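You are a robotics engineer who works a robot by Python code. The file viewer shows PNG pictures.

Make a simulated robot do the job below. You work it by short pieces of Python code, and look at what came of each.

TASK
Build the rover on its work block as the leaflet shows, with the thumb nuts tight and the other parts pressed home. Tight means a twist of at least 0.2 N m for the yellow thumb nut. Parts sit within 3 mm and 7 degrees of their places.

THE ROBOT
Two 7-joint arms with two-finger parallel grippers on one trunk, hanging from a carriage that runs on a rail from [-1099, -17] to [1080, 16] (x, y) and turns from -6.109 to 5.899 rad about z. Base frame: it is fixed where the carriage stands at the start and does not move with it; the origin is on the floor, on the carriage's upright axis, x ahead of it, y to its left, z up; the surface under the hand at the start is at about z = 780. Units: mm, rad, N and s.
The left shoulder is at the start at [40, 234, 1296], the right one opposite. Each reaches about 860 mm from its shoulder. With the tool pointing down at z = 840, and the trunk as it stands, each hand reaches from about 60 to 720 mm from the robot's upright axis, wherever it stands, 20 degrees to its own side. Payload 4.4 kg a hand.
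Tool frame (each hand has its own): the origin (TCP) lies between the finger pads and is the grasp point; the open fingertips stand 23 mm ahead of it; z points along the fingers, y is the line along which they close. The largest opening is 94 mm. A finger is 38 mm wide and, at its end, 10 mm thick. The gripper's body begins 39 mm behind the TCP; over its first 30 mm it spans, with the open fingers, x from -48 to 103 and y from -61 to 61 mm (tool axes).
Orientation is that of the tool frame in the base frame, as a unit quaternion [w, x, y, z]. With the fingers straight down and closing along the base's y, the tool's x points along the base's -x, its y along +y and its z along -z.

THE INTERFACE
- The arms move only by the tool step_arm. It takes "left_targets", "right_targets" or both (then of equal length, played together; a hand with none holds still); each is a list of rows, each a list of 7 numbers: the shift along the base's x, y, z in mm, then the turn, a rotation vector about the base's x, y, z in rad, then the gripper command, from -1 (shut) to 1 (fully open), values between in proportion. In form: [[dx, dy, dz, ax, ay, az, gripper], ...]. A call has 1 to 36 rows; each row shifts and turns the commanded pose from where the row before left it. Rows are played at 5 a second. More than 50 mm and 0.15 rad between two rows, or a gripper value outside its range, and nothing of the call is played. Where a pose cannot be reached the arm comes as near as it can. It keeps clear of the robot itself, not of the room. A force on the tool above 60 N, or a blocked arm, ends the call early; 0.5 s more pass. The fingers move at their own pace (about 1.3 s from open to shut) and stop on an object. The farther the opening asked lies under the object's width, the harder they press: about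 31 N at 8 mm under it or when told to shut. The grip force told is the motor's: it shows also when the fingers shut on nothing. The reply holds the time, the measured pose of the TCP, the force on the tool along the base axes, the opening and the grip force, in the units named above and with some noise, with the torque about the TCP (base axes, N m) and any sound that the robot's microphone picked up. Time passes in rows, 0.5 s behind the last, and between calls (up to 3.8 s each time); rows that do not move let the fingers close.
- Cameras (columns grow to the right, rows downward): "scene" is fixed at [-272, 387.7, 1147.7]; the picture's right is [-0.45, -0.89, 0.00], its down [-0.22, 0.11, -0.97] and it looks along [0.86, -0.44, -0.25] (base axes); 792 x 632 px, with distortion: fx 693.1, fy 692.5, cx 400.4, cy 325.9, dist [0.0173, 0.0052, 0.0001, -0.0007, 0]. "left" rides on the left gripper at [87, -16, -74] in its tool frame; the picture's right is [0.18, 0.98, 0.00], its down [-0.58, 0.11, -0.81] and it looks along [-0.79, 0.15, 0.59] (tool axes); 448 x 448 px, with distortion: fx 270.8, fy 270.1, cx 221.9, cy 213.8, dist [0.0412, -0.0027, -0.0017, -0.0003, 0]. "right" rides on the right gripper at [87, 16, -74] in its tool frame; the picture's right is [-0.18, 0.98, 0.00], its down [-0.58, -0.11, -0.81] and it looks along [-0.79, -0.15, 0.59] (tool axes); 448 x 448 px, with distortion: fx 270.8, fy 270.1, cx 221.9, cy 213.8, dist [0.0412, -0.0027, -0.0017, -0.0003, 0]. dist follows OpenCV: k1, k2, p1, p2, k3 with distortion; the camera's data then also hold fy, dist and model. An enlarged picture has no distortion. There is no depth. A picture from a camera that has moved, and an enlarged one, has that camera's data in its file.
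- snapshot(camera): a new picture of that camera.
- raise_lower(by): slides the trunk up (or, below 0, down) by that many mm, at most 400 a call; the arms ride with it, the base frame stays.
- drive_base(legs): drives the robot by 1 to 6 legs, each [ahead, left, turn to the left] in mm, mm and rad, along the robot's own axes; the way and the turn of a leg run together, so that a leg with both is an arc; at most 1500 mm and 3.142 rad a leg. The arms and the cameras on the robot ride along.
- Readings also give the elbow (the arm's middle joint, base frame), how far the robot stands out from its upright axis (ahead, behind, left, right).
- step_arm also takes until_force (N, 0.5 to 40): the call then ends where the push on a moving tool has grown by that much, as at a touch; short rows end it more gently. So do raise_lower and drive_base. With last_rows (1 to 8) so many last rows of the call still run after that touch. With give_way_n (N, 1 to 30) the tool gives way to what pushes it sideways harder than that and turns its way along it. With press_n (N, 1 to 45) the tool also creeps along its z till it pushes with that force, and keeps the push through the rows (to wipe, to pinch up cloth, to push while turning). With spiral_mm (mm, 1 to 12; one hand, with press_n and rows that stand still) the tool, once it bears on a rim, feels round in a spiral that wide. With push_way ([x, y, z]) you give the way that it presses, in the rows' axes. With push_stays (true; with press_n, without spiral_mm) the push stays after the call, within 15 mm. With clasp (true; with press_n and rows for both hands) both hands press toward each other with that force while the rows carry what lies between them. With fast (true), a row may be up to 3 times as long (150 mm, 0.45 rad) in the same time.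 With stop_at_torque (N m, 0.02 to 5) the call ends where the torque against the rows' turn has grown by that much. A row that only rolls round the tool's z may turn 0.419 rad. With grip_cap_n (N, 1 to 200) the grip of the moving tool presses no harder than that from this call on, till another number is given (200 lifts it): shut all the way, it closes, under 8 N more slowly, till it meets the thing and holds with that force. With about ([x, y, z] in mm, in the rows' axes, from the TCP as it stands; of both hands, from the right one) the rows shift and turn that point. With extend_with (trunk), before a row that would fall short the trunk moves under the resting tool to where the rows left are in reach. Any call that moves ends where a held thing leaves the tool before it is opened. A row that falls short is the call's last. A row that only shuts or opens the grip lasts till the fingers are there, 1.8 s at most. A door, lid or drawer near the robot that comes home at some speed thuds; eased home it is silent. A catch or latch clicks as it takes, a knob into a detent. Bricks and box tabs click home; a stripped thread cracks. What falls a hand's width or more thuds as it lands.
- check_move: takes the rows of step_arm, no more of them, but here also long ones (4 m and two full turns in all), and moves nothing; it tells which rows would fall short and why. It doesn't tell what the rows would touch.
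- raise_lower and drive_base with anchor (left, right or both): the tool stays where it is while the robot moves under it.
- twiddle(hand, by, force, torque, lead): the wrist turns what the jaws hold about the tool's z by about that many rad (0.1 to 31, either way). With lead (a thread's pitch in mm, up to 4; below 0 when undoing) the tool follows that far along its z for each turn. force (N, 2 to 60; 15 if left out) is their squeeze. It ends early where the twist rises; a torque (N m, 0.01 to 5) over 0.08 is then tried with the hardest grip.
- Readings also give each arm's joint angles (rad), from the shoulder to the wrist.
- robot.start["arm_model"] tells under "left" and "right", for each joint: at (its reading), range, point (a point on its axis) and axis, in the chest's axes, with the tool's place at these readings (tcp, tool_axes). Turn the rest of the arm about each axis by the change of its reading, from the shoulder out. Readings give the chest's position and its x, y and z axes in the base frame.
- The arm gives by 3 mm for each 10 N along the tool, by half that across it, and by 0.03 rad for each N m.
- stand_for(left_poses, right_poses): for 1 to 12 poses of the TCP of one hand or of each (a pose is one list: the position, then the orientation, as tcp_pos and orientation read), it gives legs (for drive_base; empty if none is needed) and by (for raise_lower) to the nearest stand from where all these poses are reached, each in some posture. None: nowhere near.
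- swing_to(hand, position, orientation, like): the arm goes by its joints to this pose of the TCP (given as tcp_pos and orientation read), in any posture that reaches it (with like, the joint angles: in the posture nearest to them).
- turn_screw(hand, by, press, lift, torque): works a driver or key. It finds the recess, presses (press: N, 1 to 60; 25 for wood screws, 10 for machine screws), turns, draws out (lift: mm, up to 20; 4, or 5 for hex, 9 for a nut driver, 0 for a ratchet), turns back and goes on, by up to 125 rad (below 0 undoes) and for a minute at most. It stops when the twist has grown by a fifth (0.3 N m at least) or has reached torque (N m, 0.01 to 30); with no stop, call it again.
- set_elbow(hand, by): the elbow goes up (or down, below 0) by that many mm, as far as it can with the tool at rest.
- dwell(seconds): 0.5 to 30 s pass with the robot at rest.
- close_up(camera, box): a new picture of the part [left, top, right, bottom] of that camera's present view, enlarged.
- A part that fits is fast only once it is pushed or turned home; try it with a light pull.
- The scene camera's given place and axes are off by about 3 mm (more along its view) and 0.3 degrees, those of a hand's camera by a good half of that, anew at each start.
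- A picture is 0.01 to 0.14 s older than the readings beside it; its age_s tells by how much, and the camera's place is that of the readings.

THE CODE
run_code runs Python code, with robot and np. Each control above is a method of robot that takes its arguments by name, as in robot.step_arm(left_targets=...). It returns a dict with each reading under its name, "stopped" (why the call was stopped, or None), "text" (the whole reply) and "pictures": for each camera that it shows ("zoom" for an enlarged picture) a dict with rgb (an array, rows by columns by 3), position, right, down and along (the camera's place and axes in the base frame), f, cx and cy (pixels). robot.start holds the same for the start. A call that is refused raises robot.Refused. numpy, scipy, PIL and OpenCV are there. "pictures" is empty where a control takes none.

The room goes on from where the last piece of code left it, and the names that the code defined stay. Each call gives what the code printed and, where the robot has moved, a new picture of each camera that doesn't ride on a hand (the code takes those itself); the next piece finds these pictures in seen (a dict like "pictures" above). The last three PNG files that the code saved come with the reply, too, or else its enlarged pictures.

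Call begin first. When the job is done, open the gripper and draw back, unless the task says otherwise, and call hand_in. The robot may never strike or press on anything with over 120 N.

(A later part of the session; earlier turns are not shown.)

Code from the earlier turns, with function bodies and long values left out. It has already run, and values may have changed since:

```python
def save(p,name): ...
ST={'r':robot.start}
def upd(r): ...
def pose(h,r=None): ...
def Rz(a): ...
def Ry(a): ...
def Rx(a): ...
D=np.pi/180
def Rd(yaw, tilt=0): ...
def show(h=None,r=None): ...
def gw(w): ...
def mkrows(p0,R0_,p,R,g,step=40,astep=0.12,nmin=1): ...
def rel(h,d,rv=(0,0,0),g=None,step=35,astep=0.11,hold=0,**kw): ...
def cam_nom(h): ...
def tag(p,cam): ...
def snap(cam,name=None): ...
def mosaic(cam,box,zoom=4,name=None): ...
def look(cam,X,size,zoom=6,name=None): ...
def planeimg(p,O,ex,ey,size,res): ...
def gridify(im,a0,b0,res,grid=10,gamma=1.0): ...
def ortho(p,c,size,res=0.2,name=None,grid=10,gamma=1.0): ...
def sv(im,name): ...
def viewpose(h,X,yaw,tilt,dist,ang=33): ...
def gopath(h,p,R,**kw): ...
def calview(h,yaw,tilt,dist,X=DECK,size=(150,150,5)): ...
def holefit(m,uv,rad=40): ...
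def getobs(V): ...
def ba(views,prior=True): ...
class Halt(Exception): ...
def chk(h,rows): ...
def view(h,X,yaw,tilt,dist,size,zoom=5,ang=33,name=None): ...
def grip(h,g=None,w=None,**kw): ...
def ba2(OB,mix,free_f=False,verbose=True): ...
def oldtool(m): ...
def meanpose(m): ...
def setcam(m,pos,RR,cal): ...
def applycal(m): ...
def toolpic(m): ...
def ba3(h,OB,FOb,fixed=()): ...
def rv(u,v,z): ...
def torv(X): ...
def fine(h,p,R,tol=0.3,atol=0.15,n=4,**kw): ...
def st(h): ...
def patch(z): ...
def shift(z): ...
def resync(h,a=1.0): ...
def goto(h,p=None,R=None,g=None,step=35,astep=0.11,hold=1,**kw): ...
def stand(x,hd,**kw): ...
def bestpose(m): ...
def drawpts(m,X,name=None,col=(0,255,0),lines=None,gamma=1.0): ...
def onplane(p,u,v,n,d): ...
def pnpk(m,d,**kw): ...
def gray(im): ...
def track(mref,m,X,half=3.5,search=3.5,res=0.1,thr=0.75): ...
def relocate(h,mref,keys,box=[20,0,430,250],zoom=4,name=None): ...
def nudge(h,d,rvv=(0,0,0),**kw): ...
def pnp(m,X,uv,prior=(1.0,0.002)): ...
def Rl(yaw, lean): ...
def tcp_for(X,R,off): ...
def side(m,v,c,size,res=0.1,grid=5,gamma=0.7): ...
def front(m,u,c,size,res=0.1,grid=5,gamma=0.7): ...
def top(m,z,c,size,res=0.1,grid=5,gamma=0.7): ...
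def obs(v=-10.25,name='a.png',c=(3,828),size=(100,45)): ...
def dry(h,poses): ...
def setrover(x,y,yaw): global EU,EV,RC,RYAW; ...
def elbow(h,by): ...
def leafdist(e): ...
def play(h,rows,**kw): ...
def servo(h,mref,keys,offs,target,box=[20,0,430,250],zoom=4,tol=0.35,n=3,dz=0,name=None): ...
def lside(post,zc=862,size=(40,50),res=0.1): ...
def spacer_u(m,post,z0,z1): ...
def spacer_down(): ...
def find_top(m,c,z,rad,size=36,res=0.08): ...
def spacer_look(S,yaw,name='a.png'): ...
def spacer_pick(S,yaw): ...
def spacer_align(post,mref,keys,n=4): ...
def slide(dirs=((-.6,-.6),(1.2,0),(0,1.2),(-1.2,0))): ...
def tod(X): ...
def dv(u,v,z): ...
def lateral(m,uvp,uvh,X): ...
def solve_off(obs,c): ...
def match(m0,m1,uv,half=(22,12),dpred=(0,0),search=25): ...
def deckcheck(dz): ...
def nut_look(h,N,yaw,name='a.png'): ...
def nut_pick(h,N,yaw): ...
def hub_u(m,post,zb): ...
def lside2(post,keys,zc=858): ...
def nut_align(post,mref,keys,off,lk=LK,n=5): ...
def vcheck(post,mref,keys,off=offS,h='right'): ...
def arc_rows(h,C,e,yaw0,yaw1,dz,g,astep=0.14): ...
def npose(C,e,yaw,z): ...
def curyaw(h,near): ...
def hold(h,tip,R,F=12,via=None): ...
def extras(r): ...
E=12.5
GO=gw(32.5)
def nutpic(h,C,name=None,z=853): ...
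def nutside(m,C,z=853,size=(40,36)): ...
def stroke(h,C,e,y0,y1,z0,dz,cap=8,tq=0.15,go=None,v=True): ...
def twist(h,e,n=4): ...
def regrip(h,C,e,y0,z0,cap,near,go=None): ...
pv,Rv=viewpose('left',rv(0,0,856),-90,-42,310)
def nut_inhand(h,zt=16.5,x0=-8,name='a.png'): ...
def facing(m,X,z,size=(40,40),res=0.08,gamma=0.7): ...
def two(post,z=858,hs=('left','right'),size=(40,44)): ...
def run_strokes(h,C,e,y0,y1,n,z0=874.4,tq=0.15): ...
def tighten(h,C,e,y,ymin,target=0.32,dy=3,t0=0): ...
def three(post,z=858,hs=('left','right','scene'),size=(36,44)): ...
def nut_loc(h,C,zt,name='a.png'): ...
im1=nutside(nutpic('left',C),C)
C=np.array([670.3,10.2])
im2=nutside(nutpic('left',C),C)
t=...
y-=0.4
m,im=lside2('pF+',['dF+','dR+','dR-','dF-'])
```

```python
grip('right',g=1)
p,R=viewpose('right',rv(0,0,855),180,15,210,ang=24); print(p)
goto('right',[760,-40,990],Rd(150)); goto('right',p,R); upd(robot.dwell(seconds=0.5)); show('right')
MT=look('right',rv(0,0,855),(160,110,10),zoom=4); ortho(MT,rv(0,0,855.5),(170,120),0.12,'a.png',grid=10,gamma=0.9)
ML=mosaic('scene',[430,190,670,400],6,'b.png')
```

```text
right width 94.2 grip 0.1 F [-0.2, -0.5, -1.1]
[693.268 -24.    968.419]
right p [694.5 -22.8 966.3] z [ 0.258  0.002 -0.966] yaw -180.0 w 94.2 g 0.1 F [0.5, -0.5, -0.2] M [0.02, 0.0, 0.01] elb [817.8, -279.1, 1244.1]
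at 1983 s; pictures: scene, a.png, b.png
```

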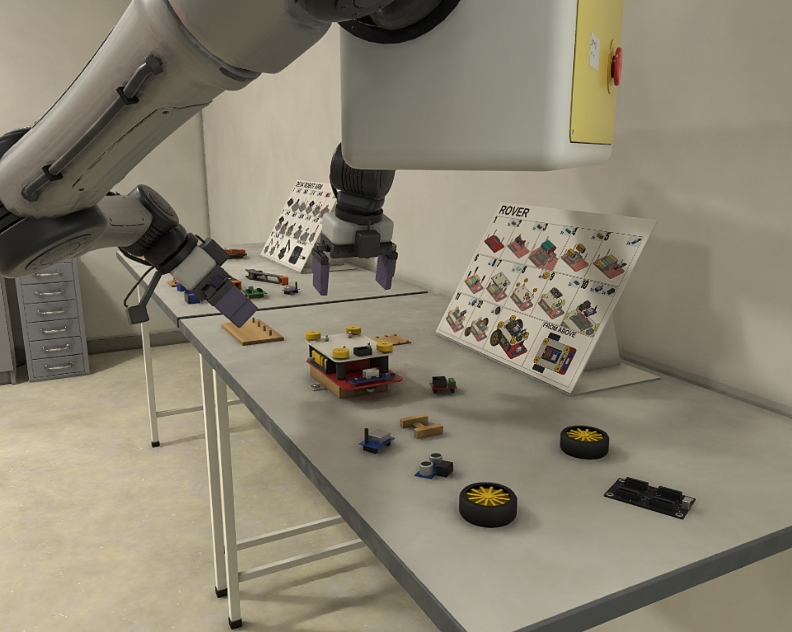

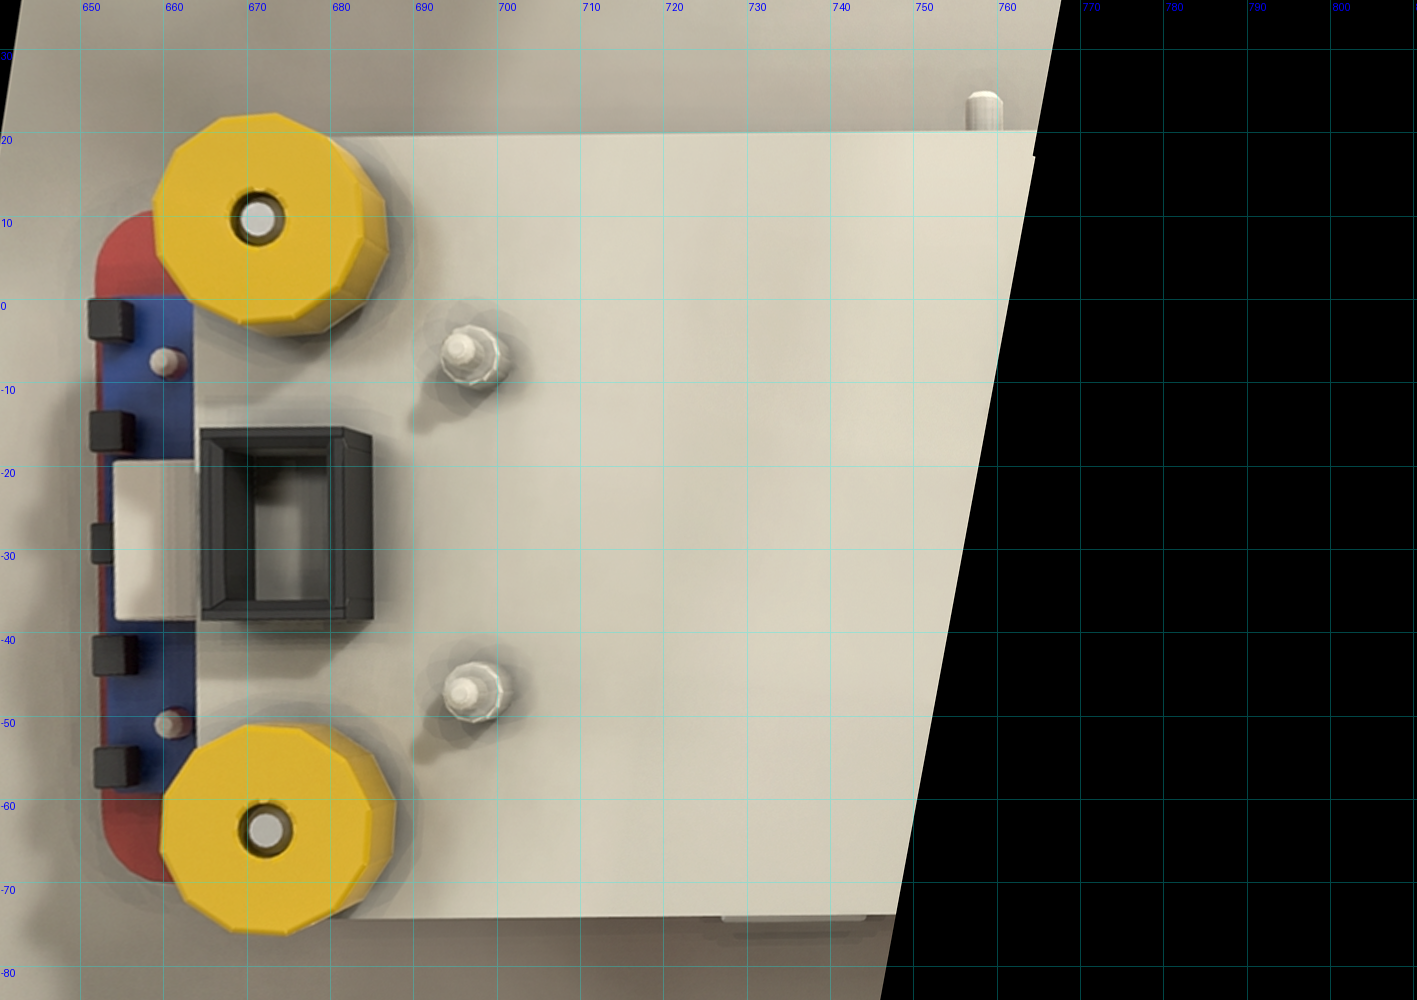

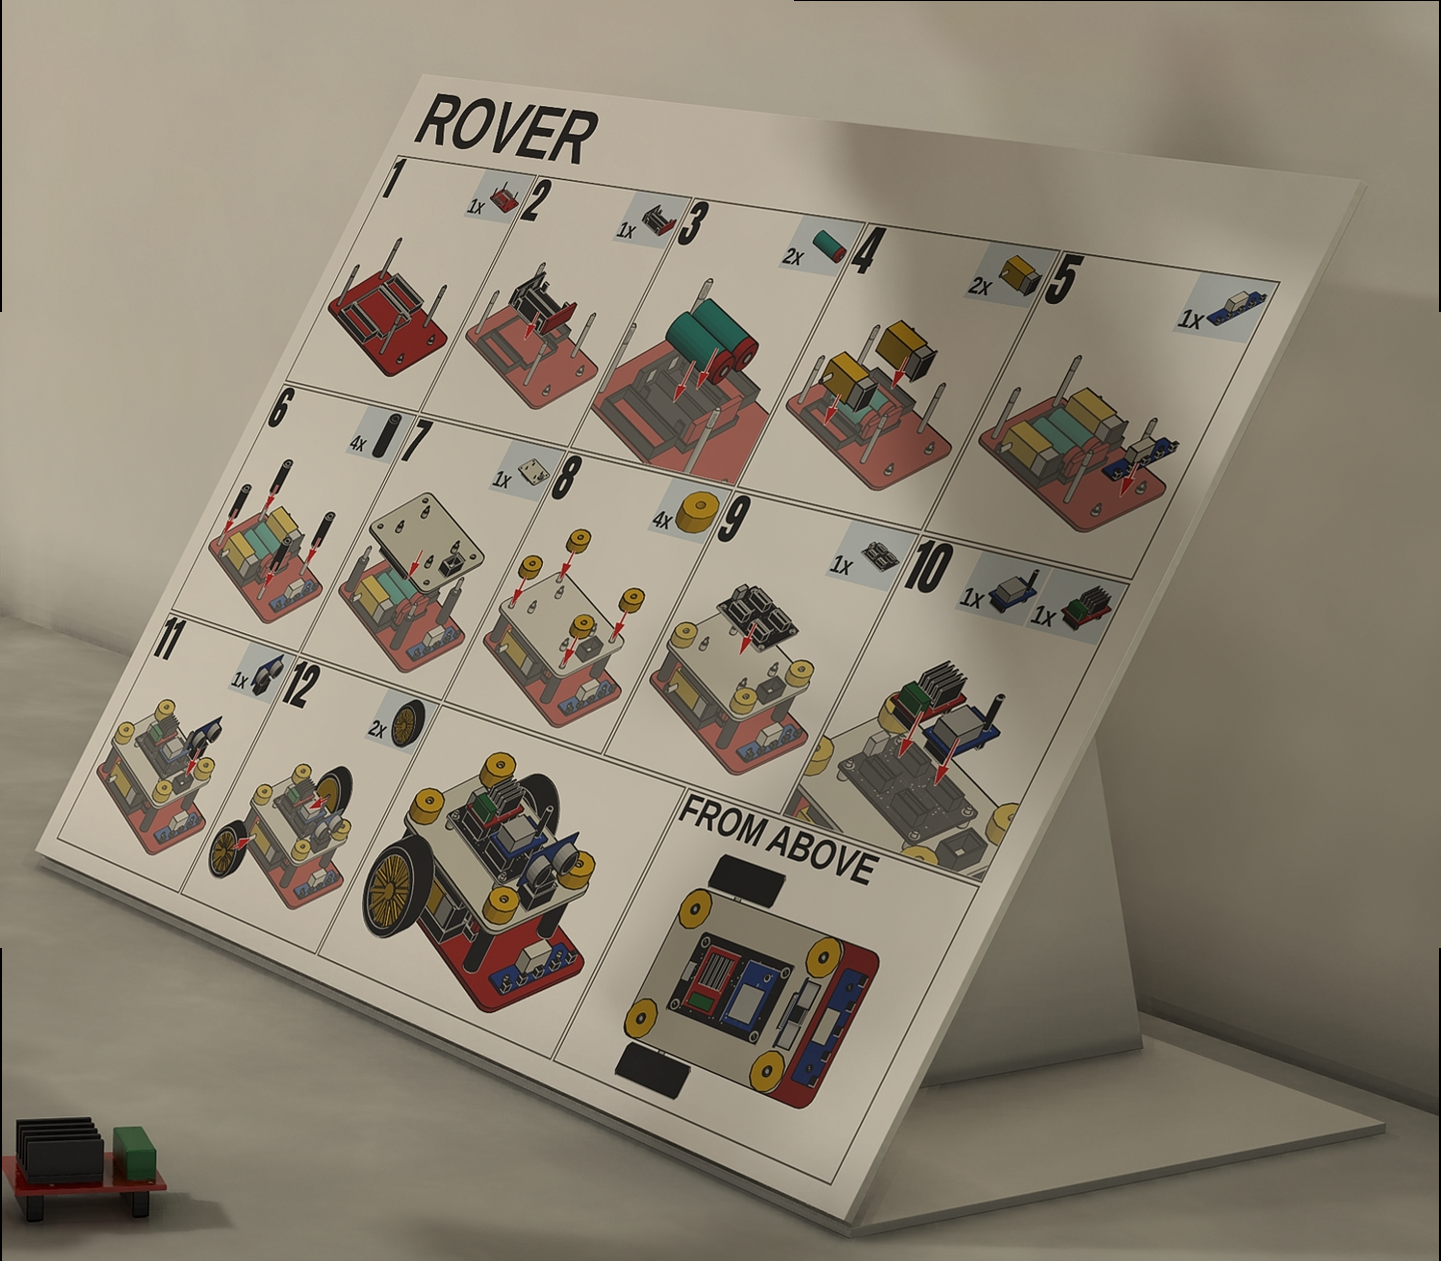

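```python
ms=mosaic('scene',[340,400,720,540],5,'a.png')
ortho(ms,[300,-80,785],(330,300),0.3,'b.png',grid=20,gamma=0.7)
print(ST['r']['text'])
```

```text
time_s: 1983.4
left_tcp_pos: [725.9, 161.8, 937.3]
left_orientation: [0.255, 0.663, 0.656, -0.256]
left_wrist_force: [0.0, 0.2, 0.2]
left_mean force: [0.22, -0.34, -0.12]
left_moment: [-0.04, 0.0, 0.0]
left_width: 93.9
left_grip_force: 0.1
left_joint angles: [1.028, 0.012, -1.442, 1.21, 1.721, -1.189, -1.267]
left_elbow: [428.9, 396.3, 1104.1]
right_tcp_pos: [694.5, -22.8, 966.3]
right_orientation: [-0.001, 0.992, 0.0, 0.13]
right_wrist_force: [0.5, -0.5, -0.2]
right_mean force: [-0.09, -0.05, -0.39]
right_moment: [0.02, 0.0, 0.01]
right_width: 94.2
right_grip_force: 0.1
right_joint angles: [1.417, 1.114, -2.133, 2.51, 0.731, -1.401, -0.864]
right_elbow: [817.8, -279.1, 1244.1]
trunk travel left (down, up): [-428.0, 342.0]
robot x, y, heading: [284.2, 1.8, 0.703]
stands out: [575.0, 94.0, 294.0, 632.0]
chest position: [284.7, 4.4, 1291.6]
chest axes: [[0.7638, 0.6454, 0.0], [-0.6454, 0.7638, 0.0], [0.0, 0.0, 1.0]]
stops so far: 2
at 1983 s; pictures: a.png, b.png
```

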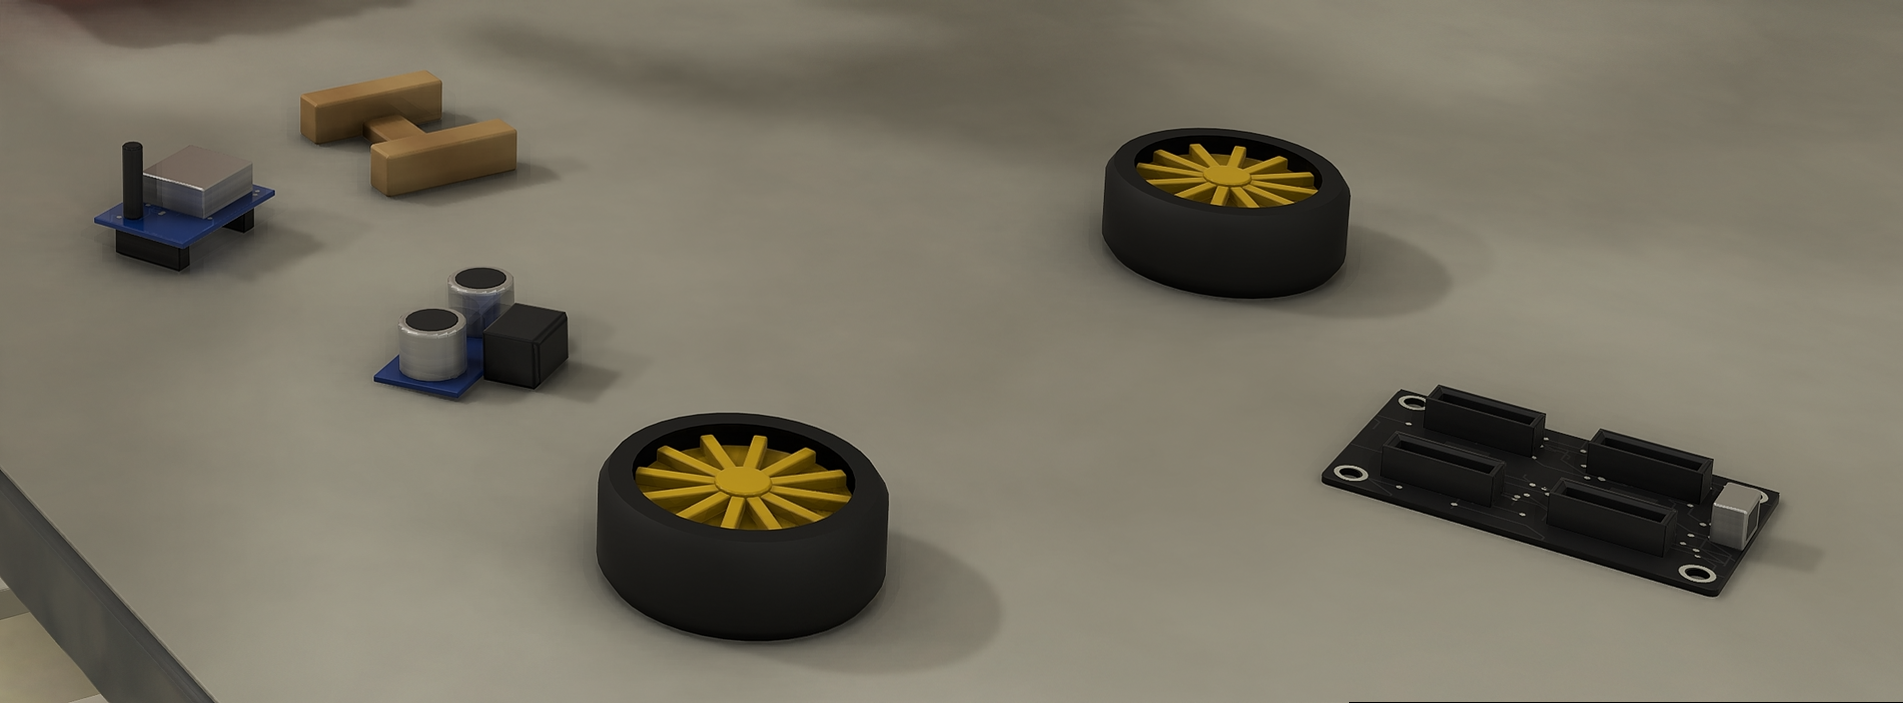

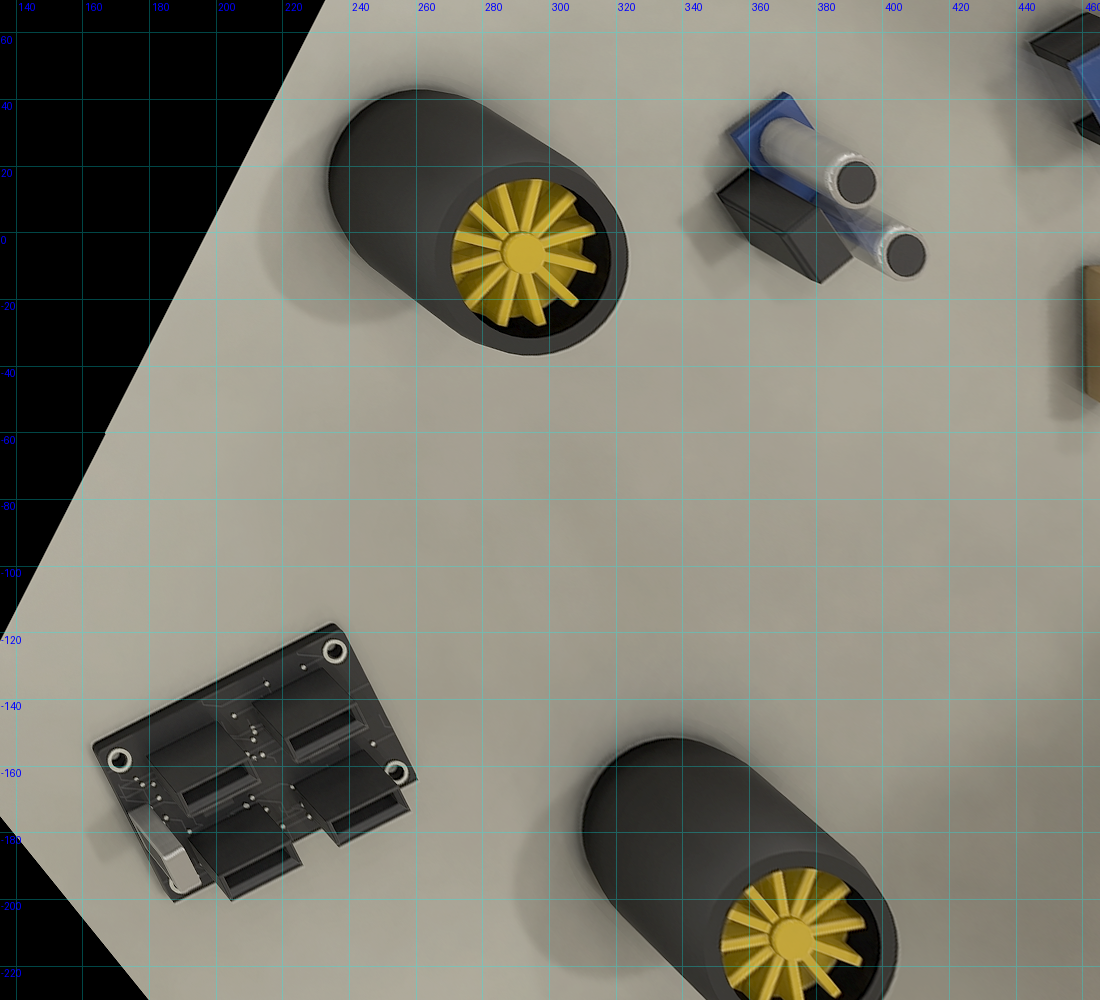

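```python
goto('right',[720,-60,960],Rd(100)); goto('right',[720,-70,950],Rd(27))
r=upd(robot.raise_lower(by=60)); resync('left'); resync('right'); print(r['stopped'],r['chest position'])
stand(-100,0.76); show()
CB=np.array([211,-159.]); 
p,R=viewpose('right',[*CB,785],27,10,190,ang=36); print(p)
dry('right',[(p,R),([*CB,807],Rd(27))])
```

```text
None [284.0, 5.5, 1355.3]
stand [-95.9, -3.5, 0.754] None
left p [334.6 180.  997.6] z [ 0.033 -0.672 -0.74 ] yaw -87.4 w 93.9 g 0.2 F [-1.2, 0.0, -0.1] M [-0.03, 0.02, 0.0] elb [25.2, 397.3, 1163.3]
right p [ 340.2  -52.3 1008.6] z [-0.003 -0.003 -1.   ] yaw 30.2 w 94.2 g 0.0 F [0.0, -0.4, -0.2] M [0.01, -0.03, -0.03] elb [405.9, -342.5, 1307.6]
[ 201.678 -163.75   867.788]
3 every row is in reach
at 1994 s; pictures: scene
```

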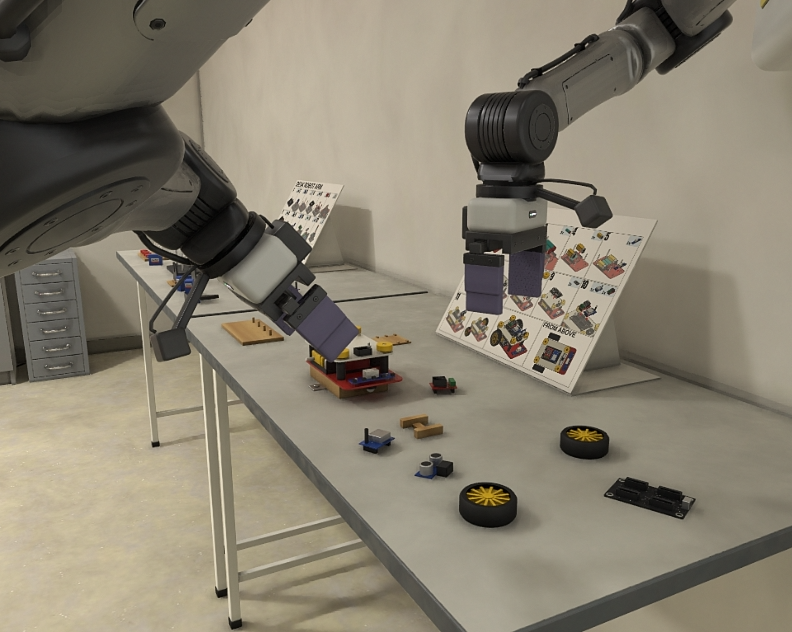

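```python
goto('right',[260,-110,920],Rd(27)); show('right')
goto('right',[*CB,880],Rd(27)); upd(robot.dwell(seconds=0.5)); show('right')
MC1=look('right',[*CB,785],(100,90,14),zoom=4,name='a.png')
ortho(MC1,[*CB,782],(110,100),0.1,'b.png',grid=10,gamma=0.6)
```

```text
right p [ 259.9 -108.6  921.7] z [ 0.    -0.002 -1.   ] yaw 27.1 w 94.2 g 0.1 F [0.9, 0.4, 0.5] M [0.01, 0.01, -0.02] elb [397.0, -343.3, 1262.5]
right p [ 211.4 -159.7  882.1] z [ 0.    -0.002 -1.   ] yaw 27.1 w 94.2 g 0.1 F [0.6, -0.2, 0.9] M [-0.01, -0.01, 0.02] elb [386.1, -352.6, 1237.7]
at 1997 s; pictures: scene, a.png, b.png
```

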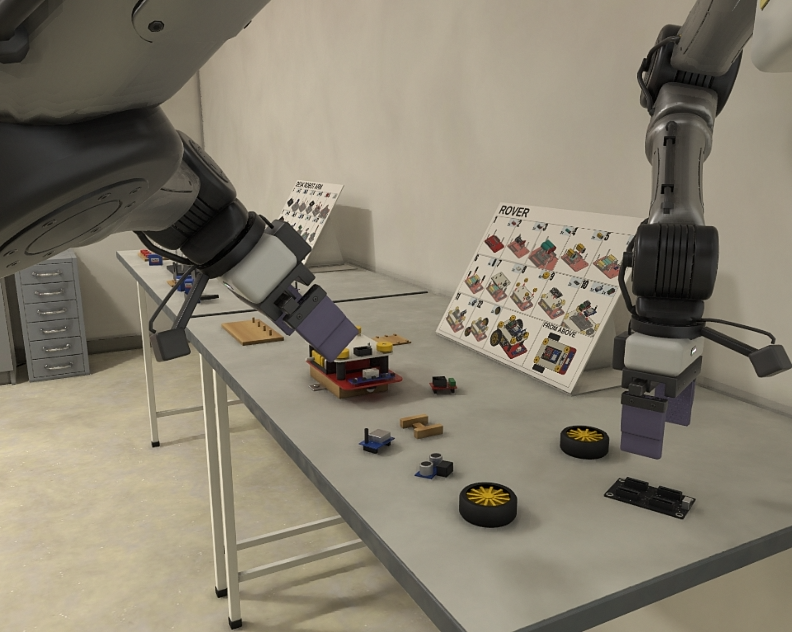

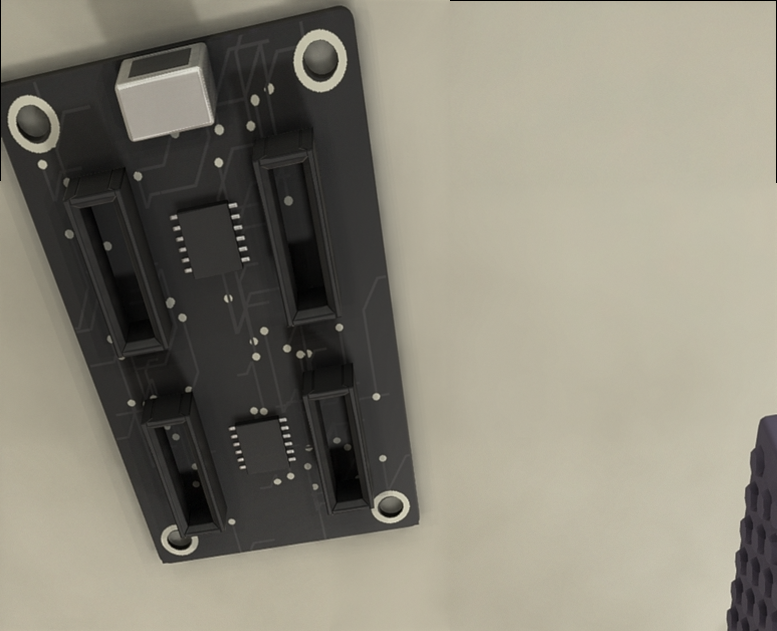

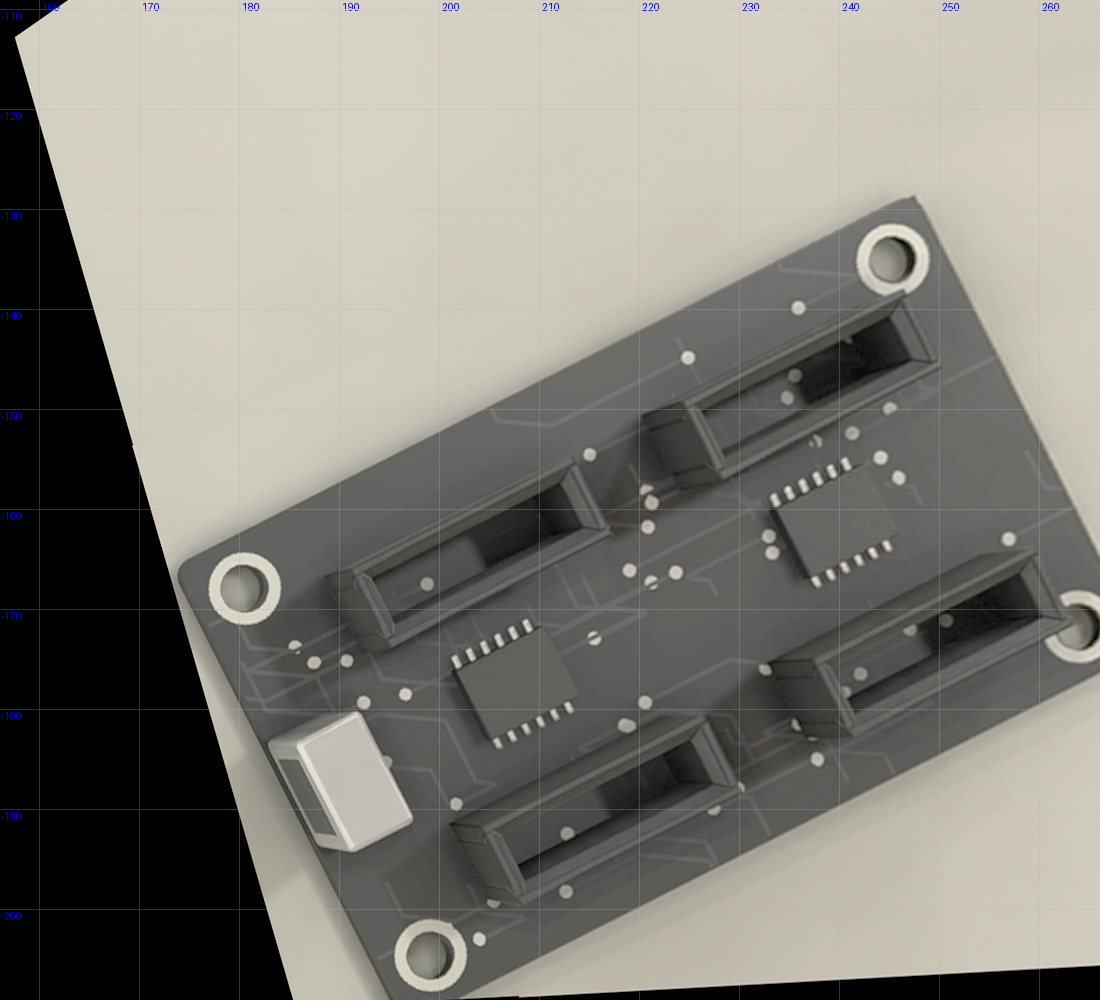

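```python
CB=np.array([222.2,-169.85]); yb=26.9; Rb=Rz(yb*D)
goto('right',[*(CB+Rb[:2,0]*45),870],Rd(yb)); upd(robot.dwell(seconds=0.5)); show('right')
MC2=look('right',[*CB,785],(100,90,14),zoom=4)
ims=[]
for m in (MC1,MC2):
    ims.append(gridify(planeimg(m,[*CB,790.5],Rb[:,0],Rb[:,1],(90,56),0.08),0,0,0.08,5,0.5))
sv(np.vstack(ims),'a.png')
```

```text
right p [ 263.4 -151.   870.6] z [ 0.    -0.002 -1.   ] yaw 27.1 w 94.2 g 0.0 F [0.3, -0.6, 0.0] M [0.01, 0.0, 0.0] elb [388.9, -352.1, 1256.3]
at 1998 s; pictures: scene, a.png
```

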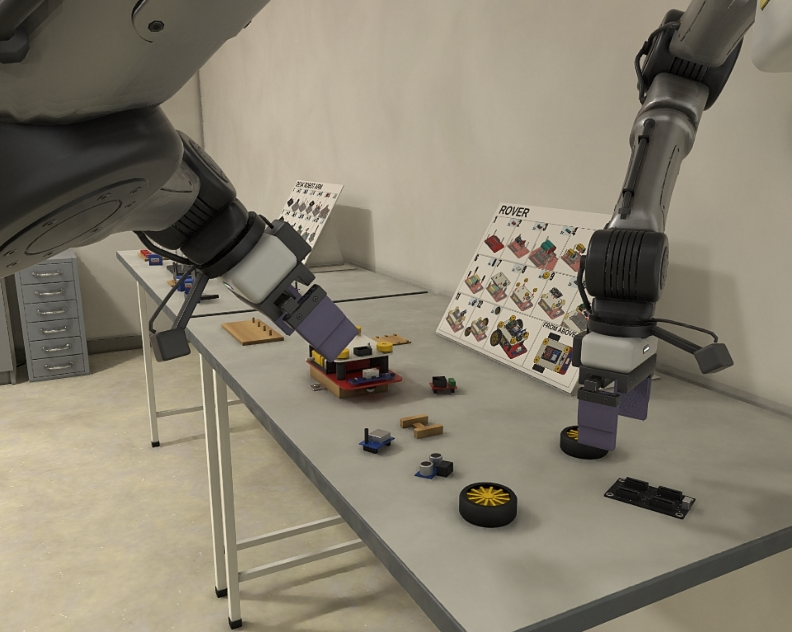

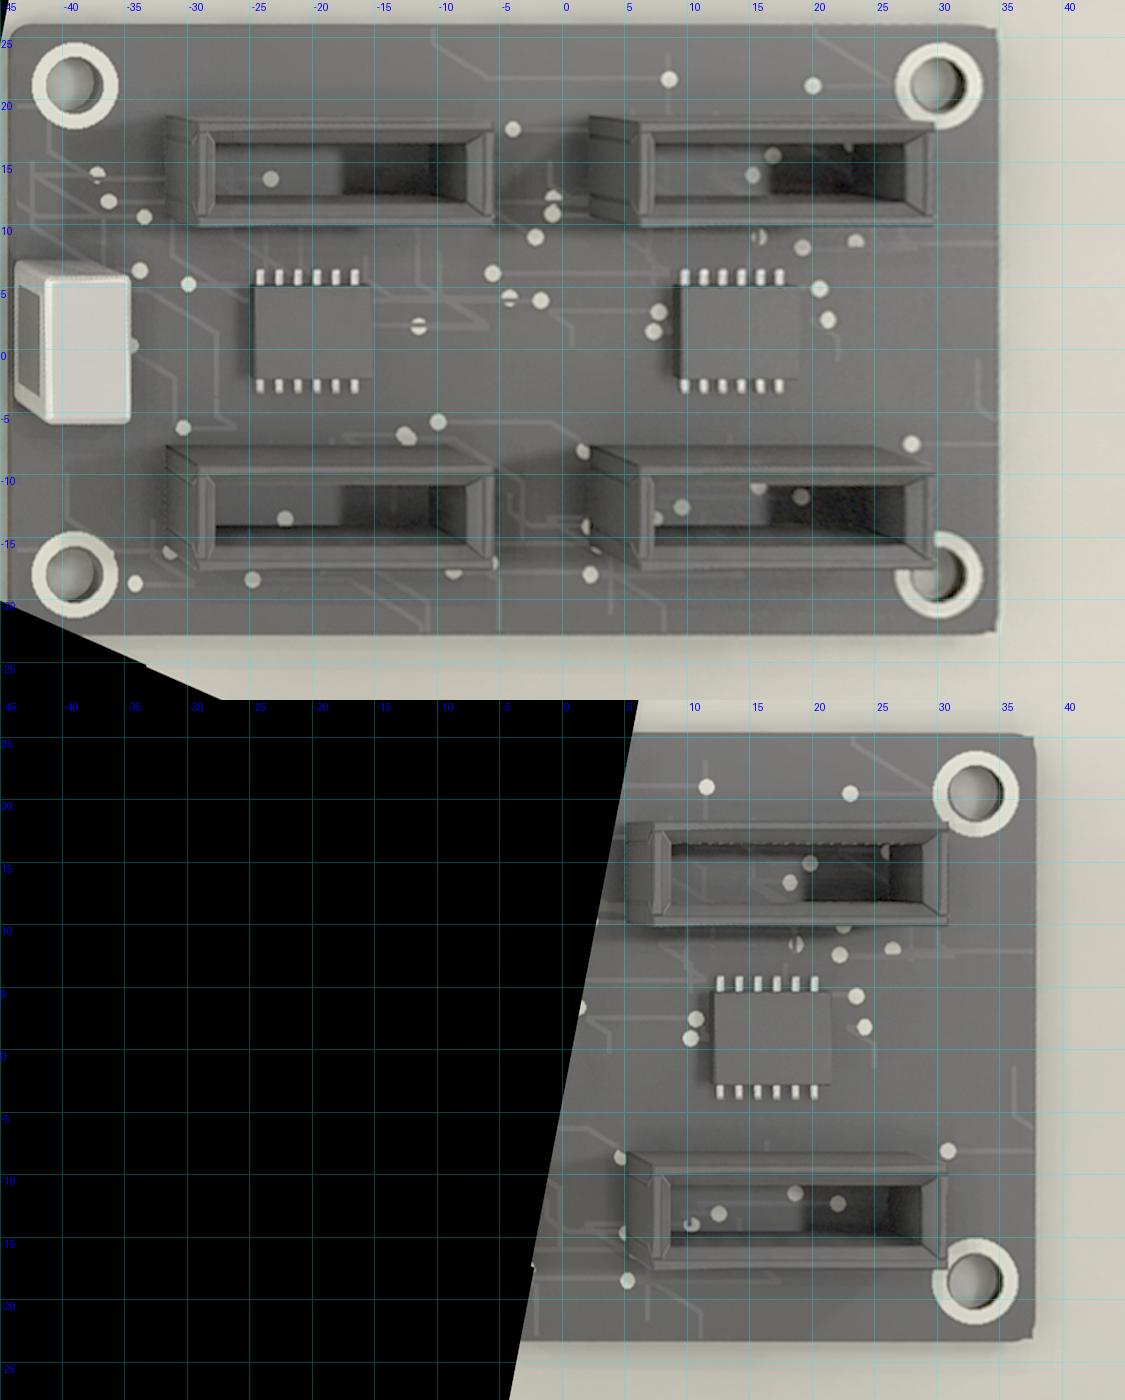

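```python
G=CB+Rb[:2,0]*1.15
grip('right',w=44); goto('right',[*G,840],Rd(yb)); goto('right',[*G,820],Rd(yb),step=8); show('right')
m=mosaic('right',[60,0,400,250],4); sv(gridify(planeimg(toolpic(m),[0,0,820-789.2],[-1,0,0],[0,1,0],(90,60),0.1),0,0,0.1,5,0.5),'a.png')
```

```text
right width 48.4 grip 0.1 F [0.0, 0.3, -0.1]
right p [ 223.9 -170.   818.9] z [ 0.007  0.006 -1.   ] yaw 26.9 w 43.9 g 0.0 F [0.2, 0.0, -0.3] M [0.0, 0.02, 0.0] elb [383.7, -337.4, 1214.7]
at 2004 s; pictures: scene, a.png
```

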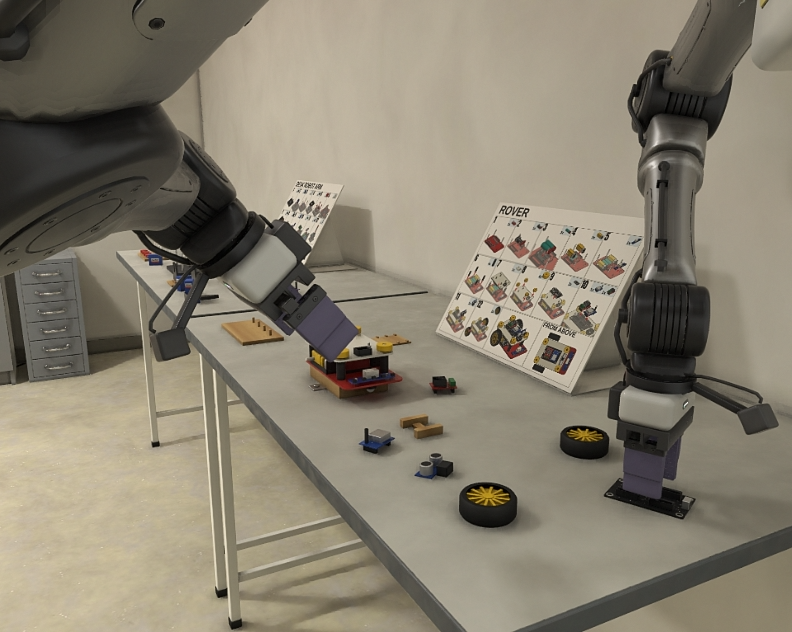

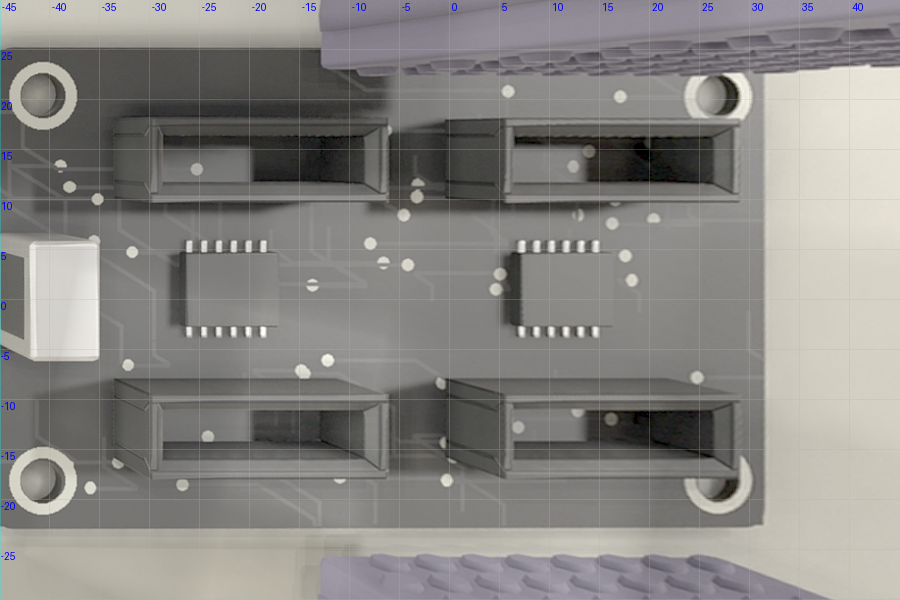

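```python
r=rel('right',[0,0,-18],step=1.0,until_force=2); show('right'); zt=pose('right')[0][2]
rel('right',[0,0,0.7],hold=1)
r=grip('right',g=-1,grip_cap_n=25); assert 33<r['right_width']<38
rel('right',[0,0,25],step=6); goto('right',[*G,930],Rd(yb)); show('right')
MH=mosaic('right',[60,0,400,250],4); 
sv(gridify(planeimg(toolpic(MH),[0,0,23.7],[-1,0,0],[0,1,0],(96,60),0.08),0,0,0.08,5,0.5),'a.png'); save(MH,'b.png')
```

```text
STOPPED: stopped in row 16 (right hand): the force on the tool changed by as much as was asked; the commanded pose now lies on the row's line, as far along as 
right p [ 225.  -169.1  804.7] z [ 0.007  0.006 -1.   ] yaw 26.9 w 43.9 g 0.0 F [-1.1, 0.0, 0.4] M [0.02, 0.0, -0.01] elb [380.0, -331.1, 1207.6]
STOPPED: stopped in row 16 (right hand): the force on the tool changed by as much as was asked; the commanded pose now lies on the row's line, as far along as the tool got
right width 36.0 grip 22.6 F [-0.9, 0.4, -0.3]
right p [ 222.6 -169.1  930.7] z [-0.001 -0.002 -1.   ] yaw 27.0 w 36.0 g 23.1 F [0.4, 0.0, -0.5] M [0.01, -0.02, 0.0] elb [376.8, -385.5, 1285.2]
at 2013 s; pictures: scene, a.png, b.png
```

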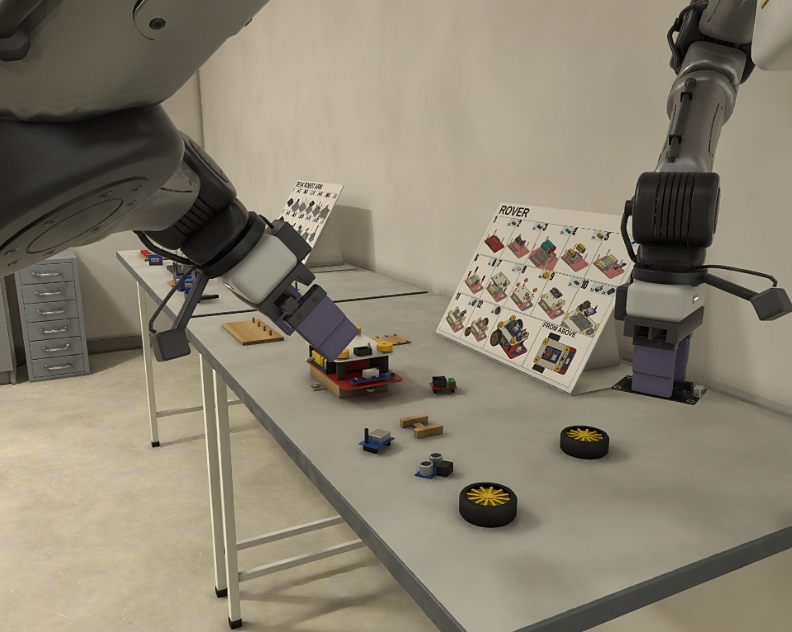

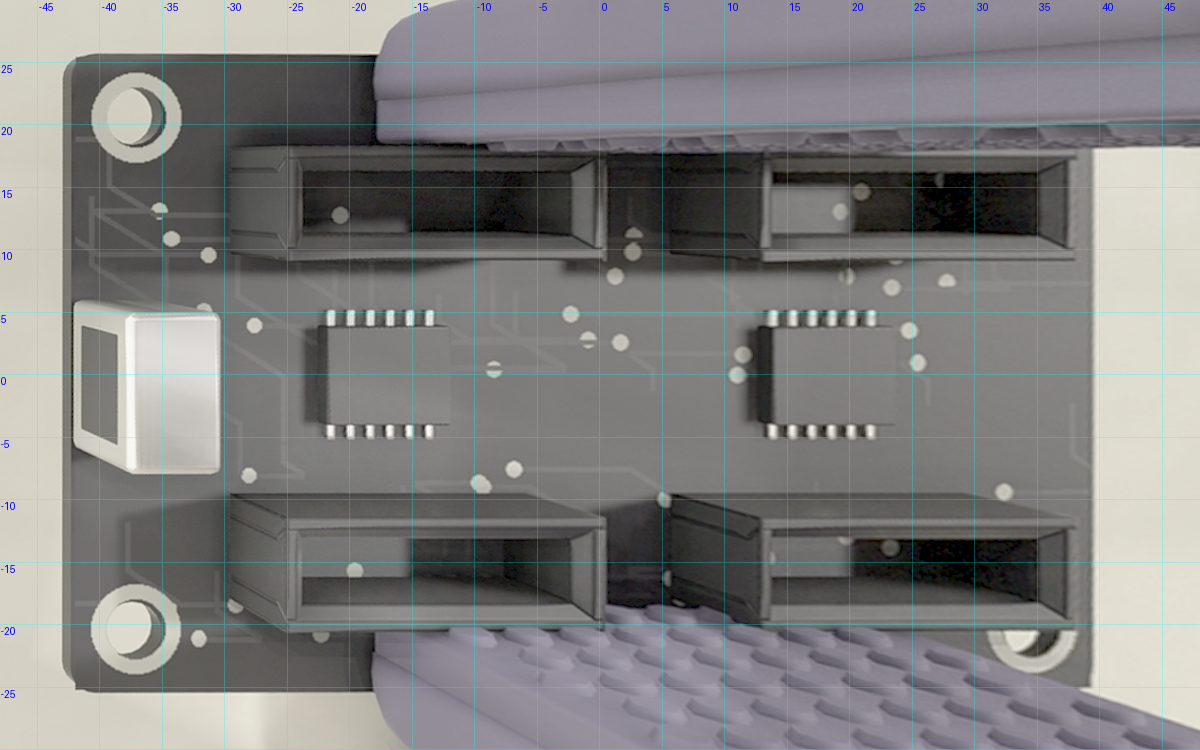

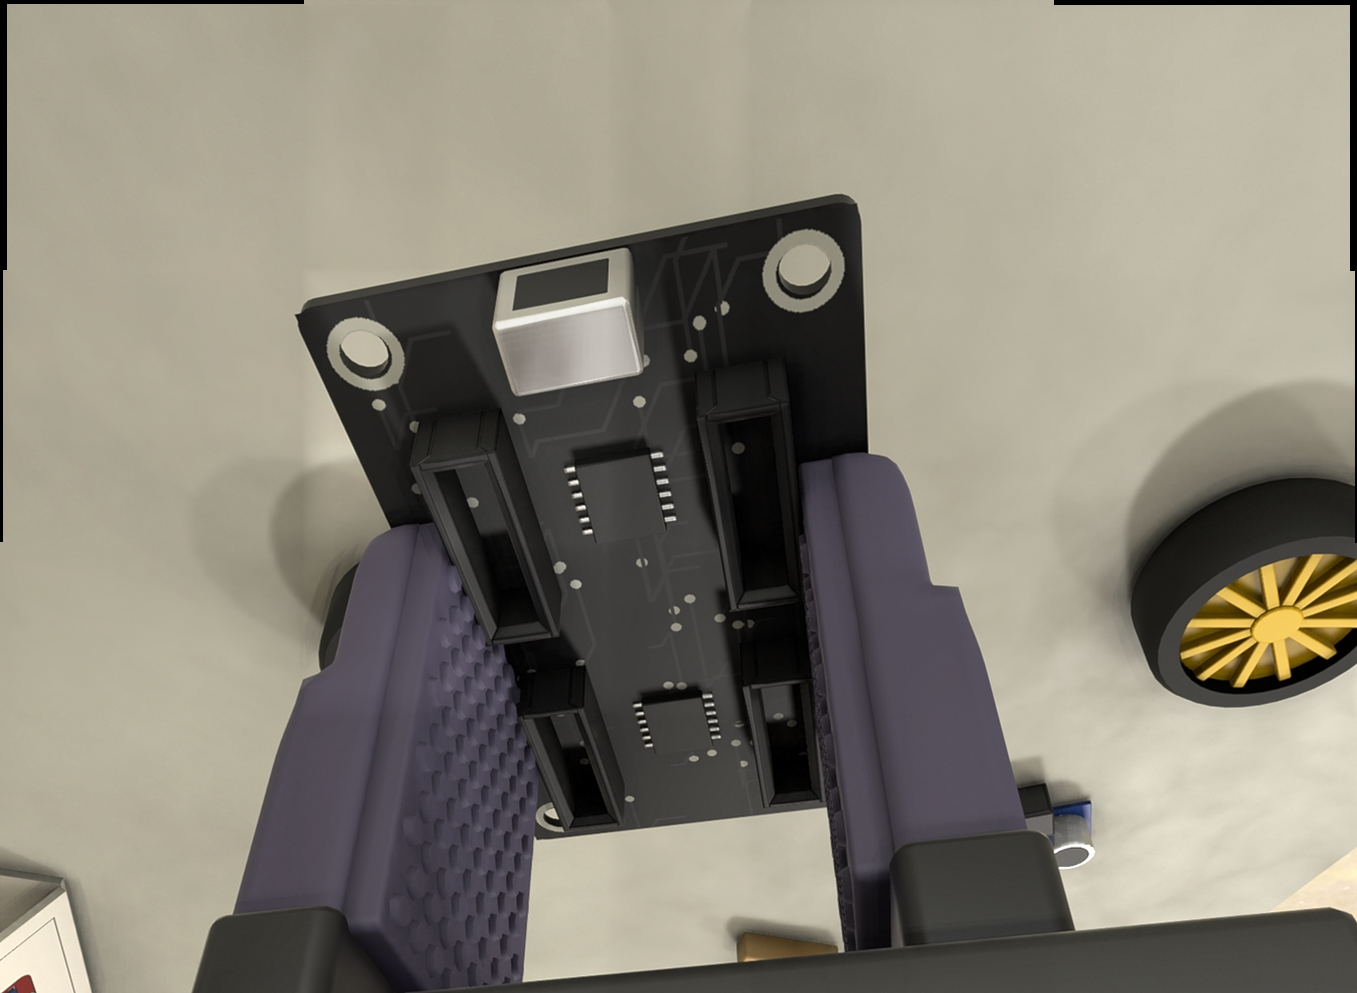

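```python
goto('right',[350,-50,1000],Rd(60)); goto('right',[350,-40,1000],Rd(180.7)); show('right')
stand(300,0.66)
r=upd(robot.raise_lower(by=-50)); resync('left'); resync('right'); print(r['stopped'],r['chest position'])
goto('left',pv+[3,0,-3],Rv)
setrover(729.3,-25.6,0.7)
Rr=Rd(180.7); offB=np.array([0.55,0.05,26.0])
goto('right',tcp_for(rv(1.15,0,905),Rr,offB),Rr); goto('right',tcp_for(rv(1.15,0,866),Rr,offB),Rr,step=10); show()
m=mosaic('right',[60,0,400,250],4,'a.png')
ml=look('left',rv(0,0,858),(135,85,56),zoom=6); sv(side(ml,20.6,(0,858),(110,40),0.08,grid=5),'b.png')
```

```text
right p [ 349.5  -40.2 1001. ] z [ 0.006  0.    -1.   ] yaw -179.3 w 36.0 g 23.2 F [0.2, 0.7, -0.1] M [0.0, -0.01, -0.01] elb [420.0, -320.6, 1308.7]
stand [298.1, 2.1, 0.653] None
None [299.3, 4.2, 1308.8]
left p [726.8 161.3 935.5] z [-0.005 -0.669 -0.743] yaw -90.2 w 93.9 g 0.2 F [-0.1, -0.1, 0.6] M [0.0, 0.01, -0.01] elb [438.4, 412.6, 1103.9]
right p [730.4 -26.3 889.5] z [-0.004 -0.    -1.   ] yaw -179.4 w 36.0 g 23.0 F [-0.3, 0.0, -1.2] M [0.0, 0.01, 0.0] elb [811.8, -299.2, 1213.6]
at 2026 s; pictures: scene, a.png, b.png
```

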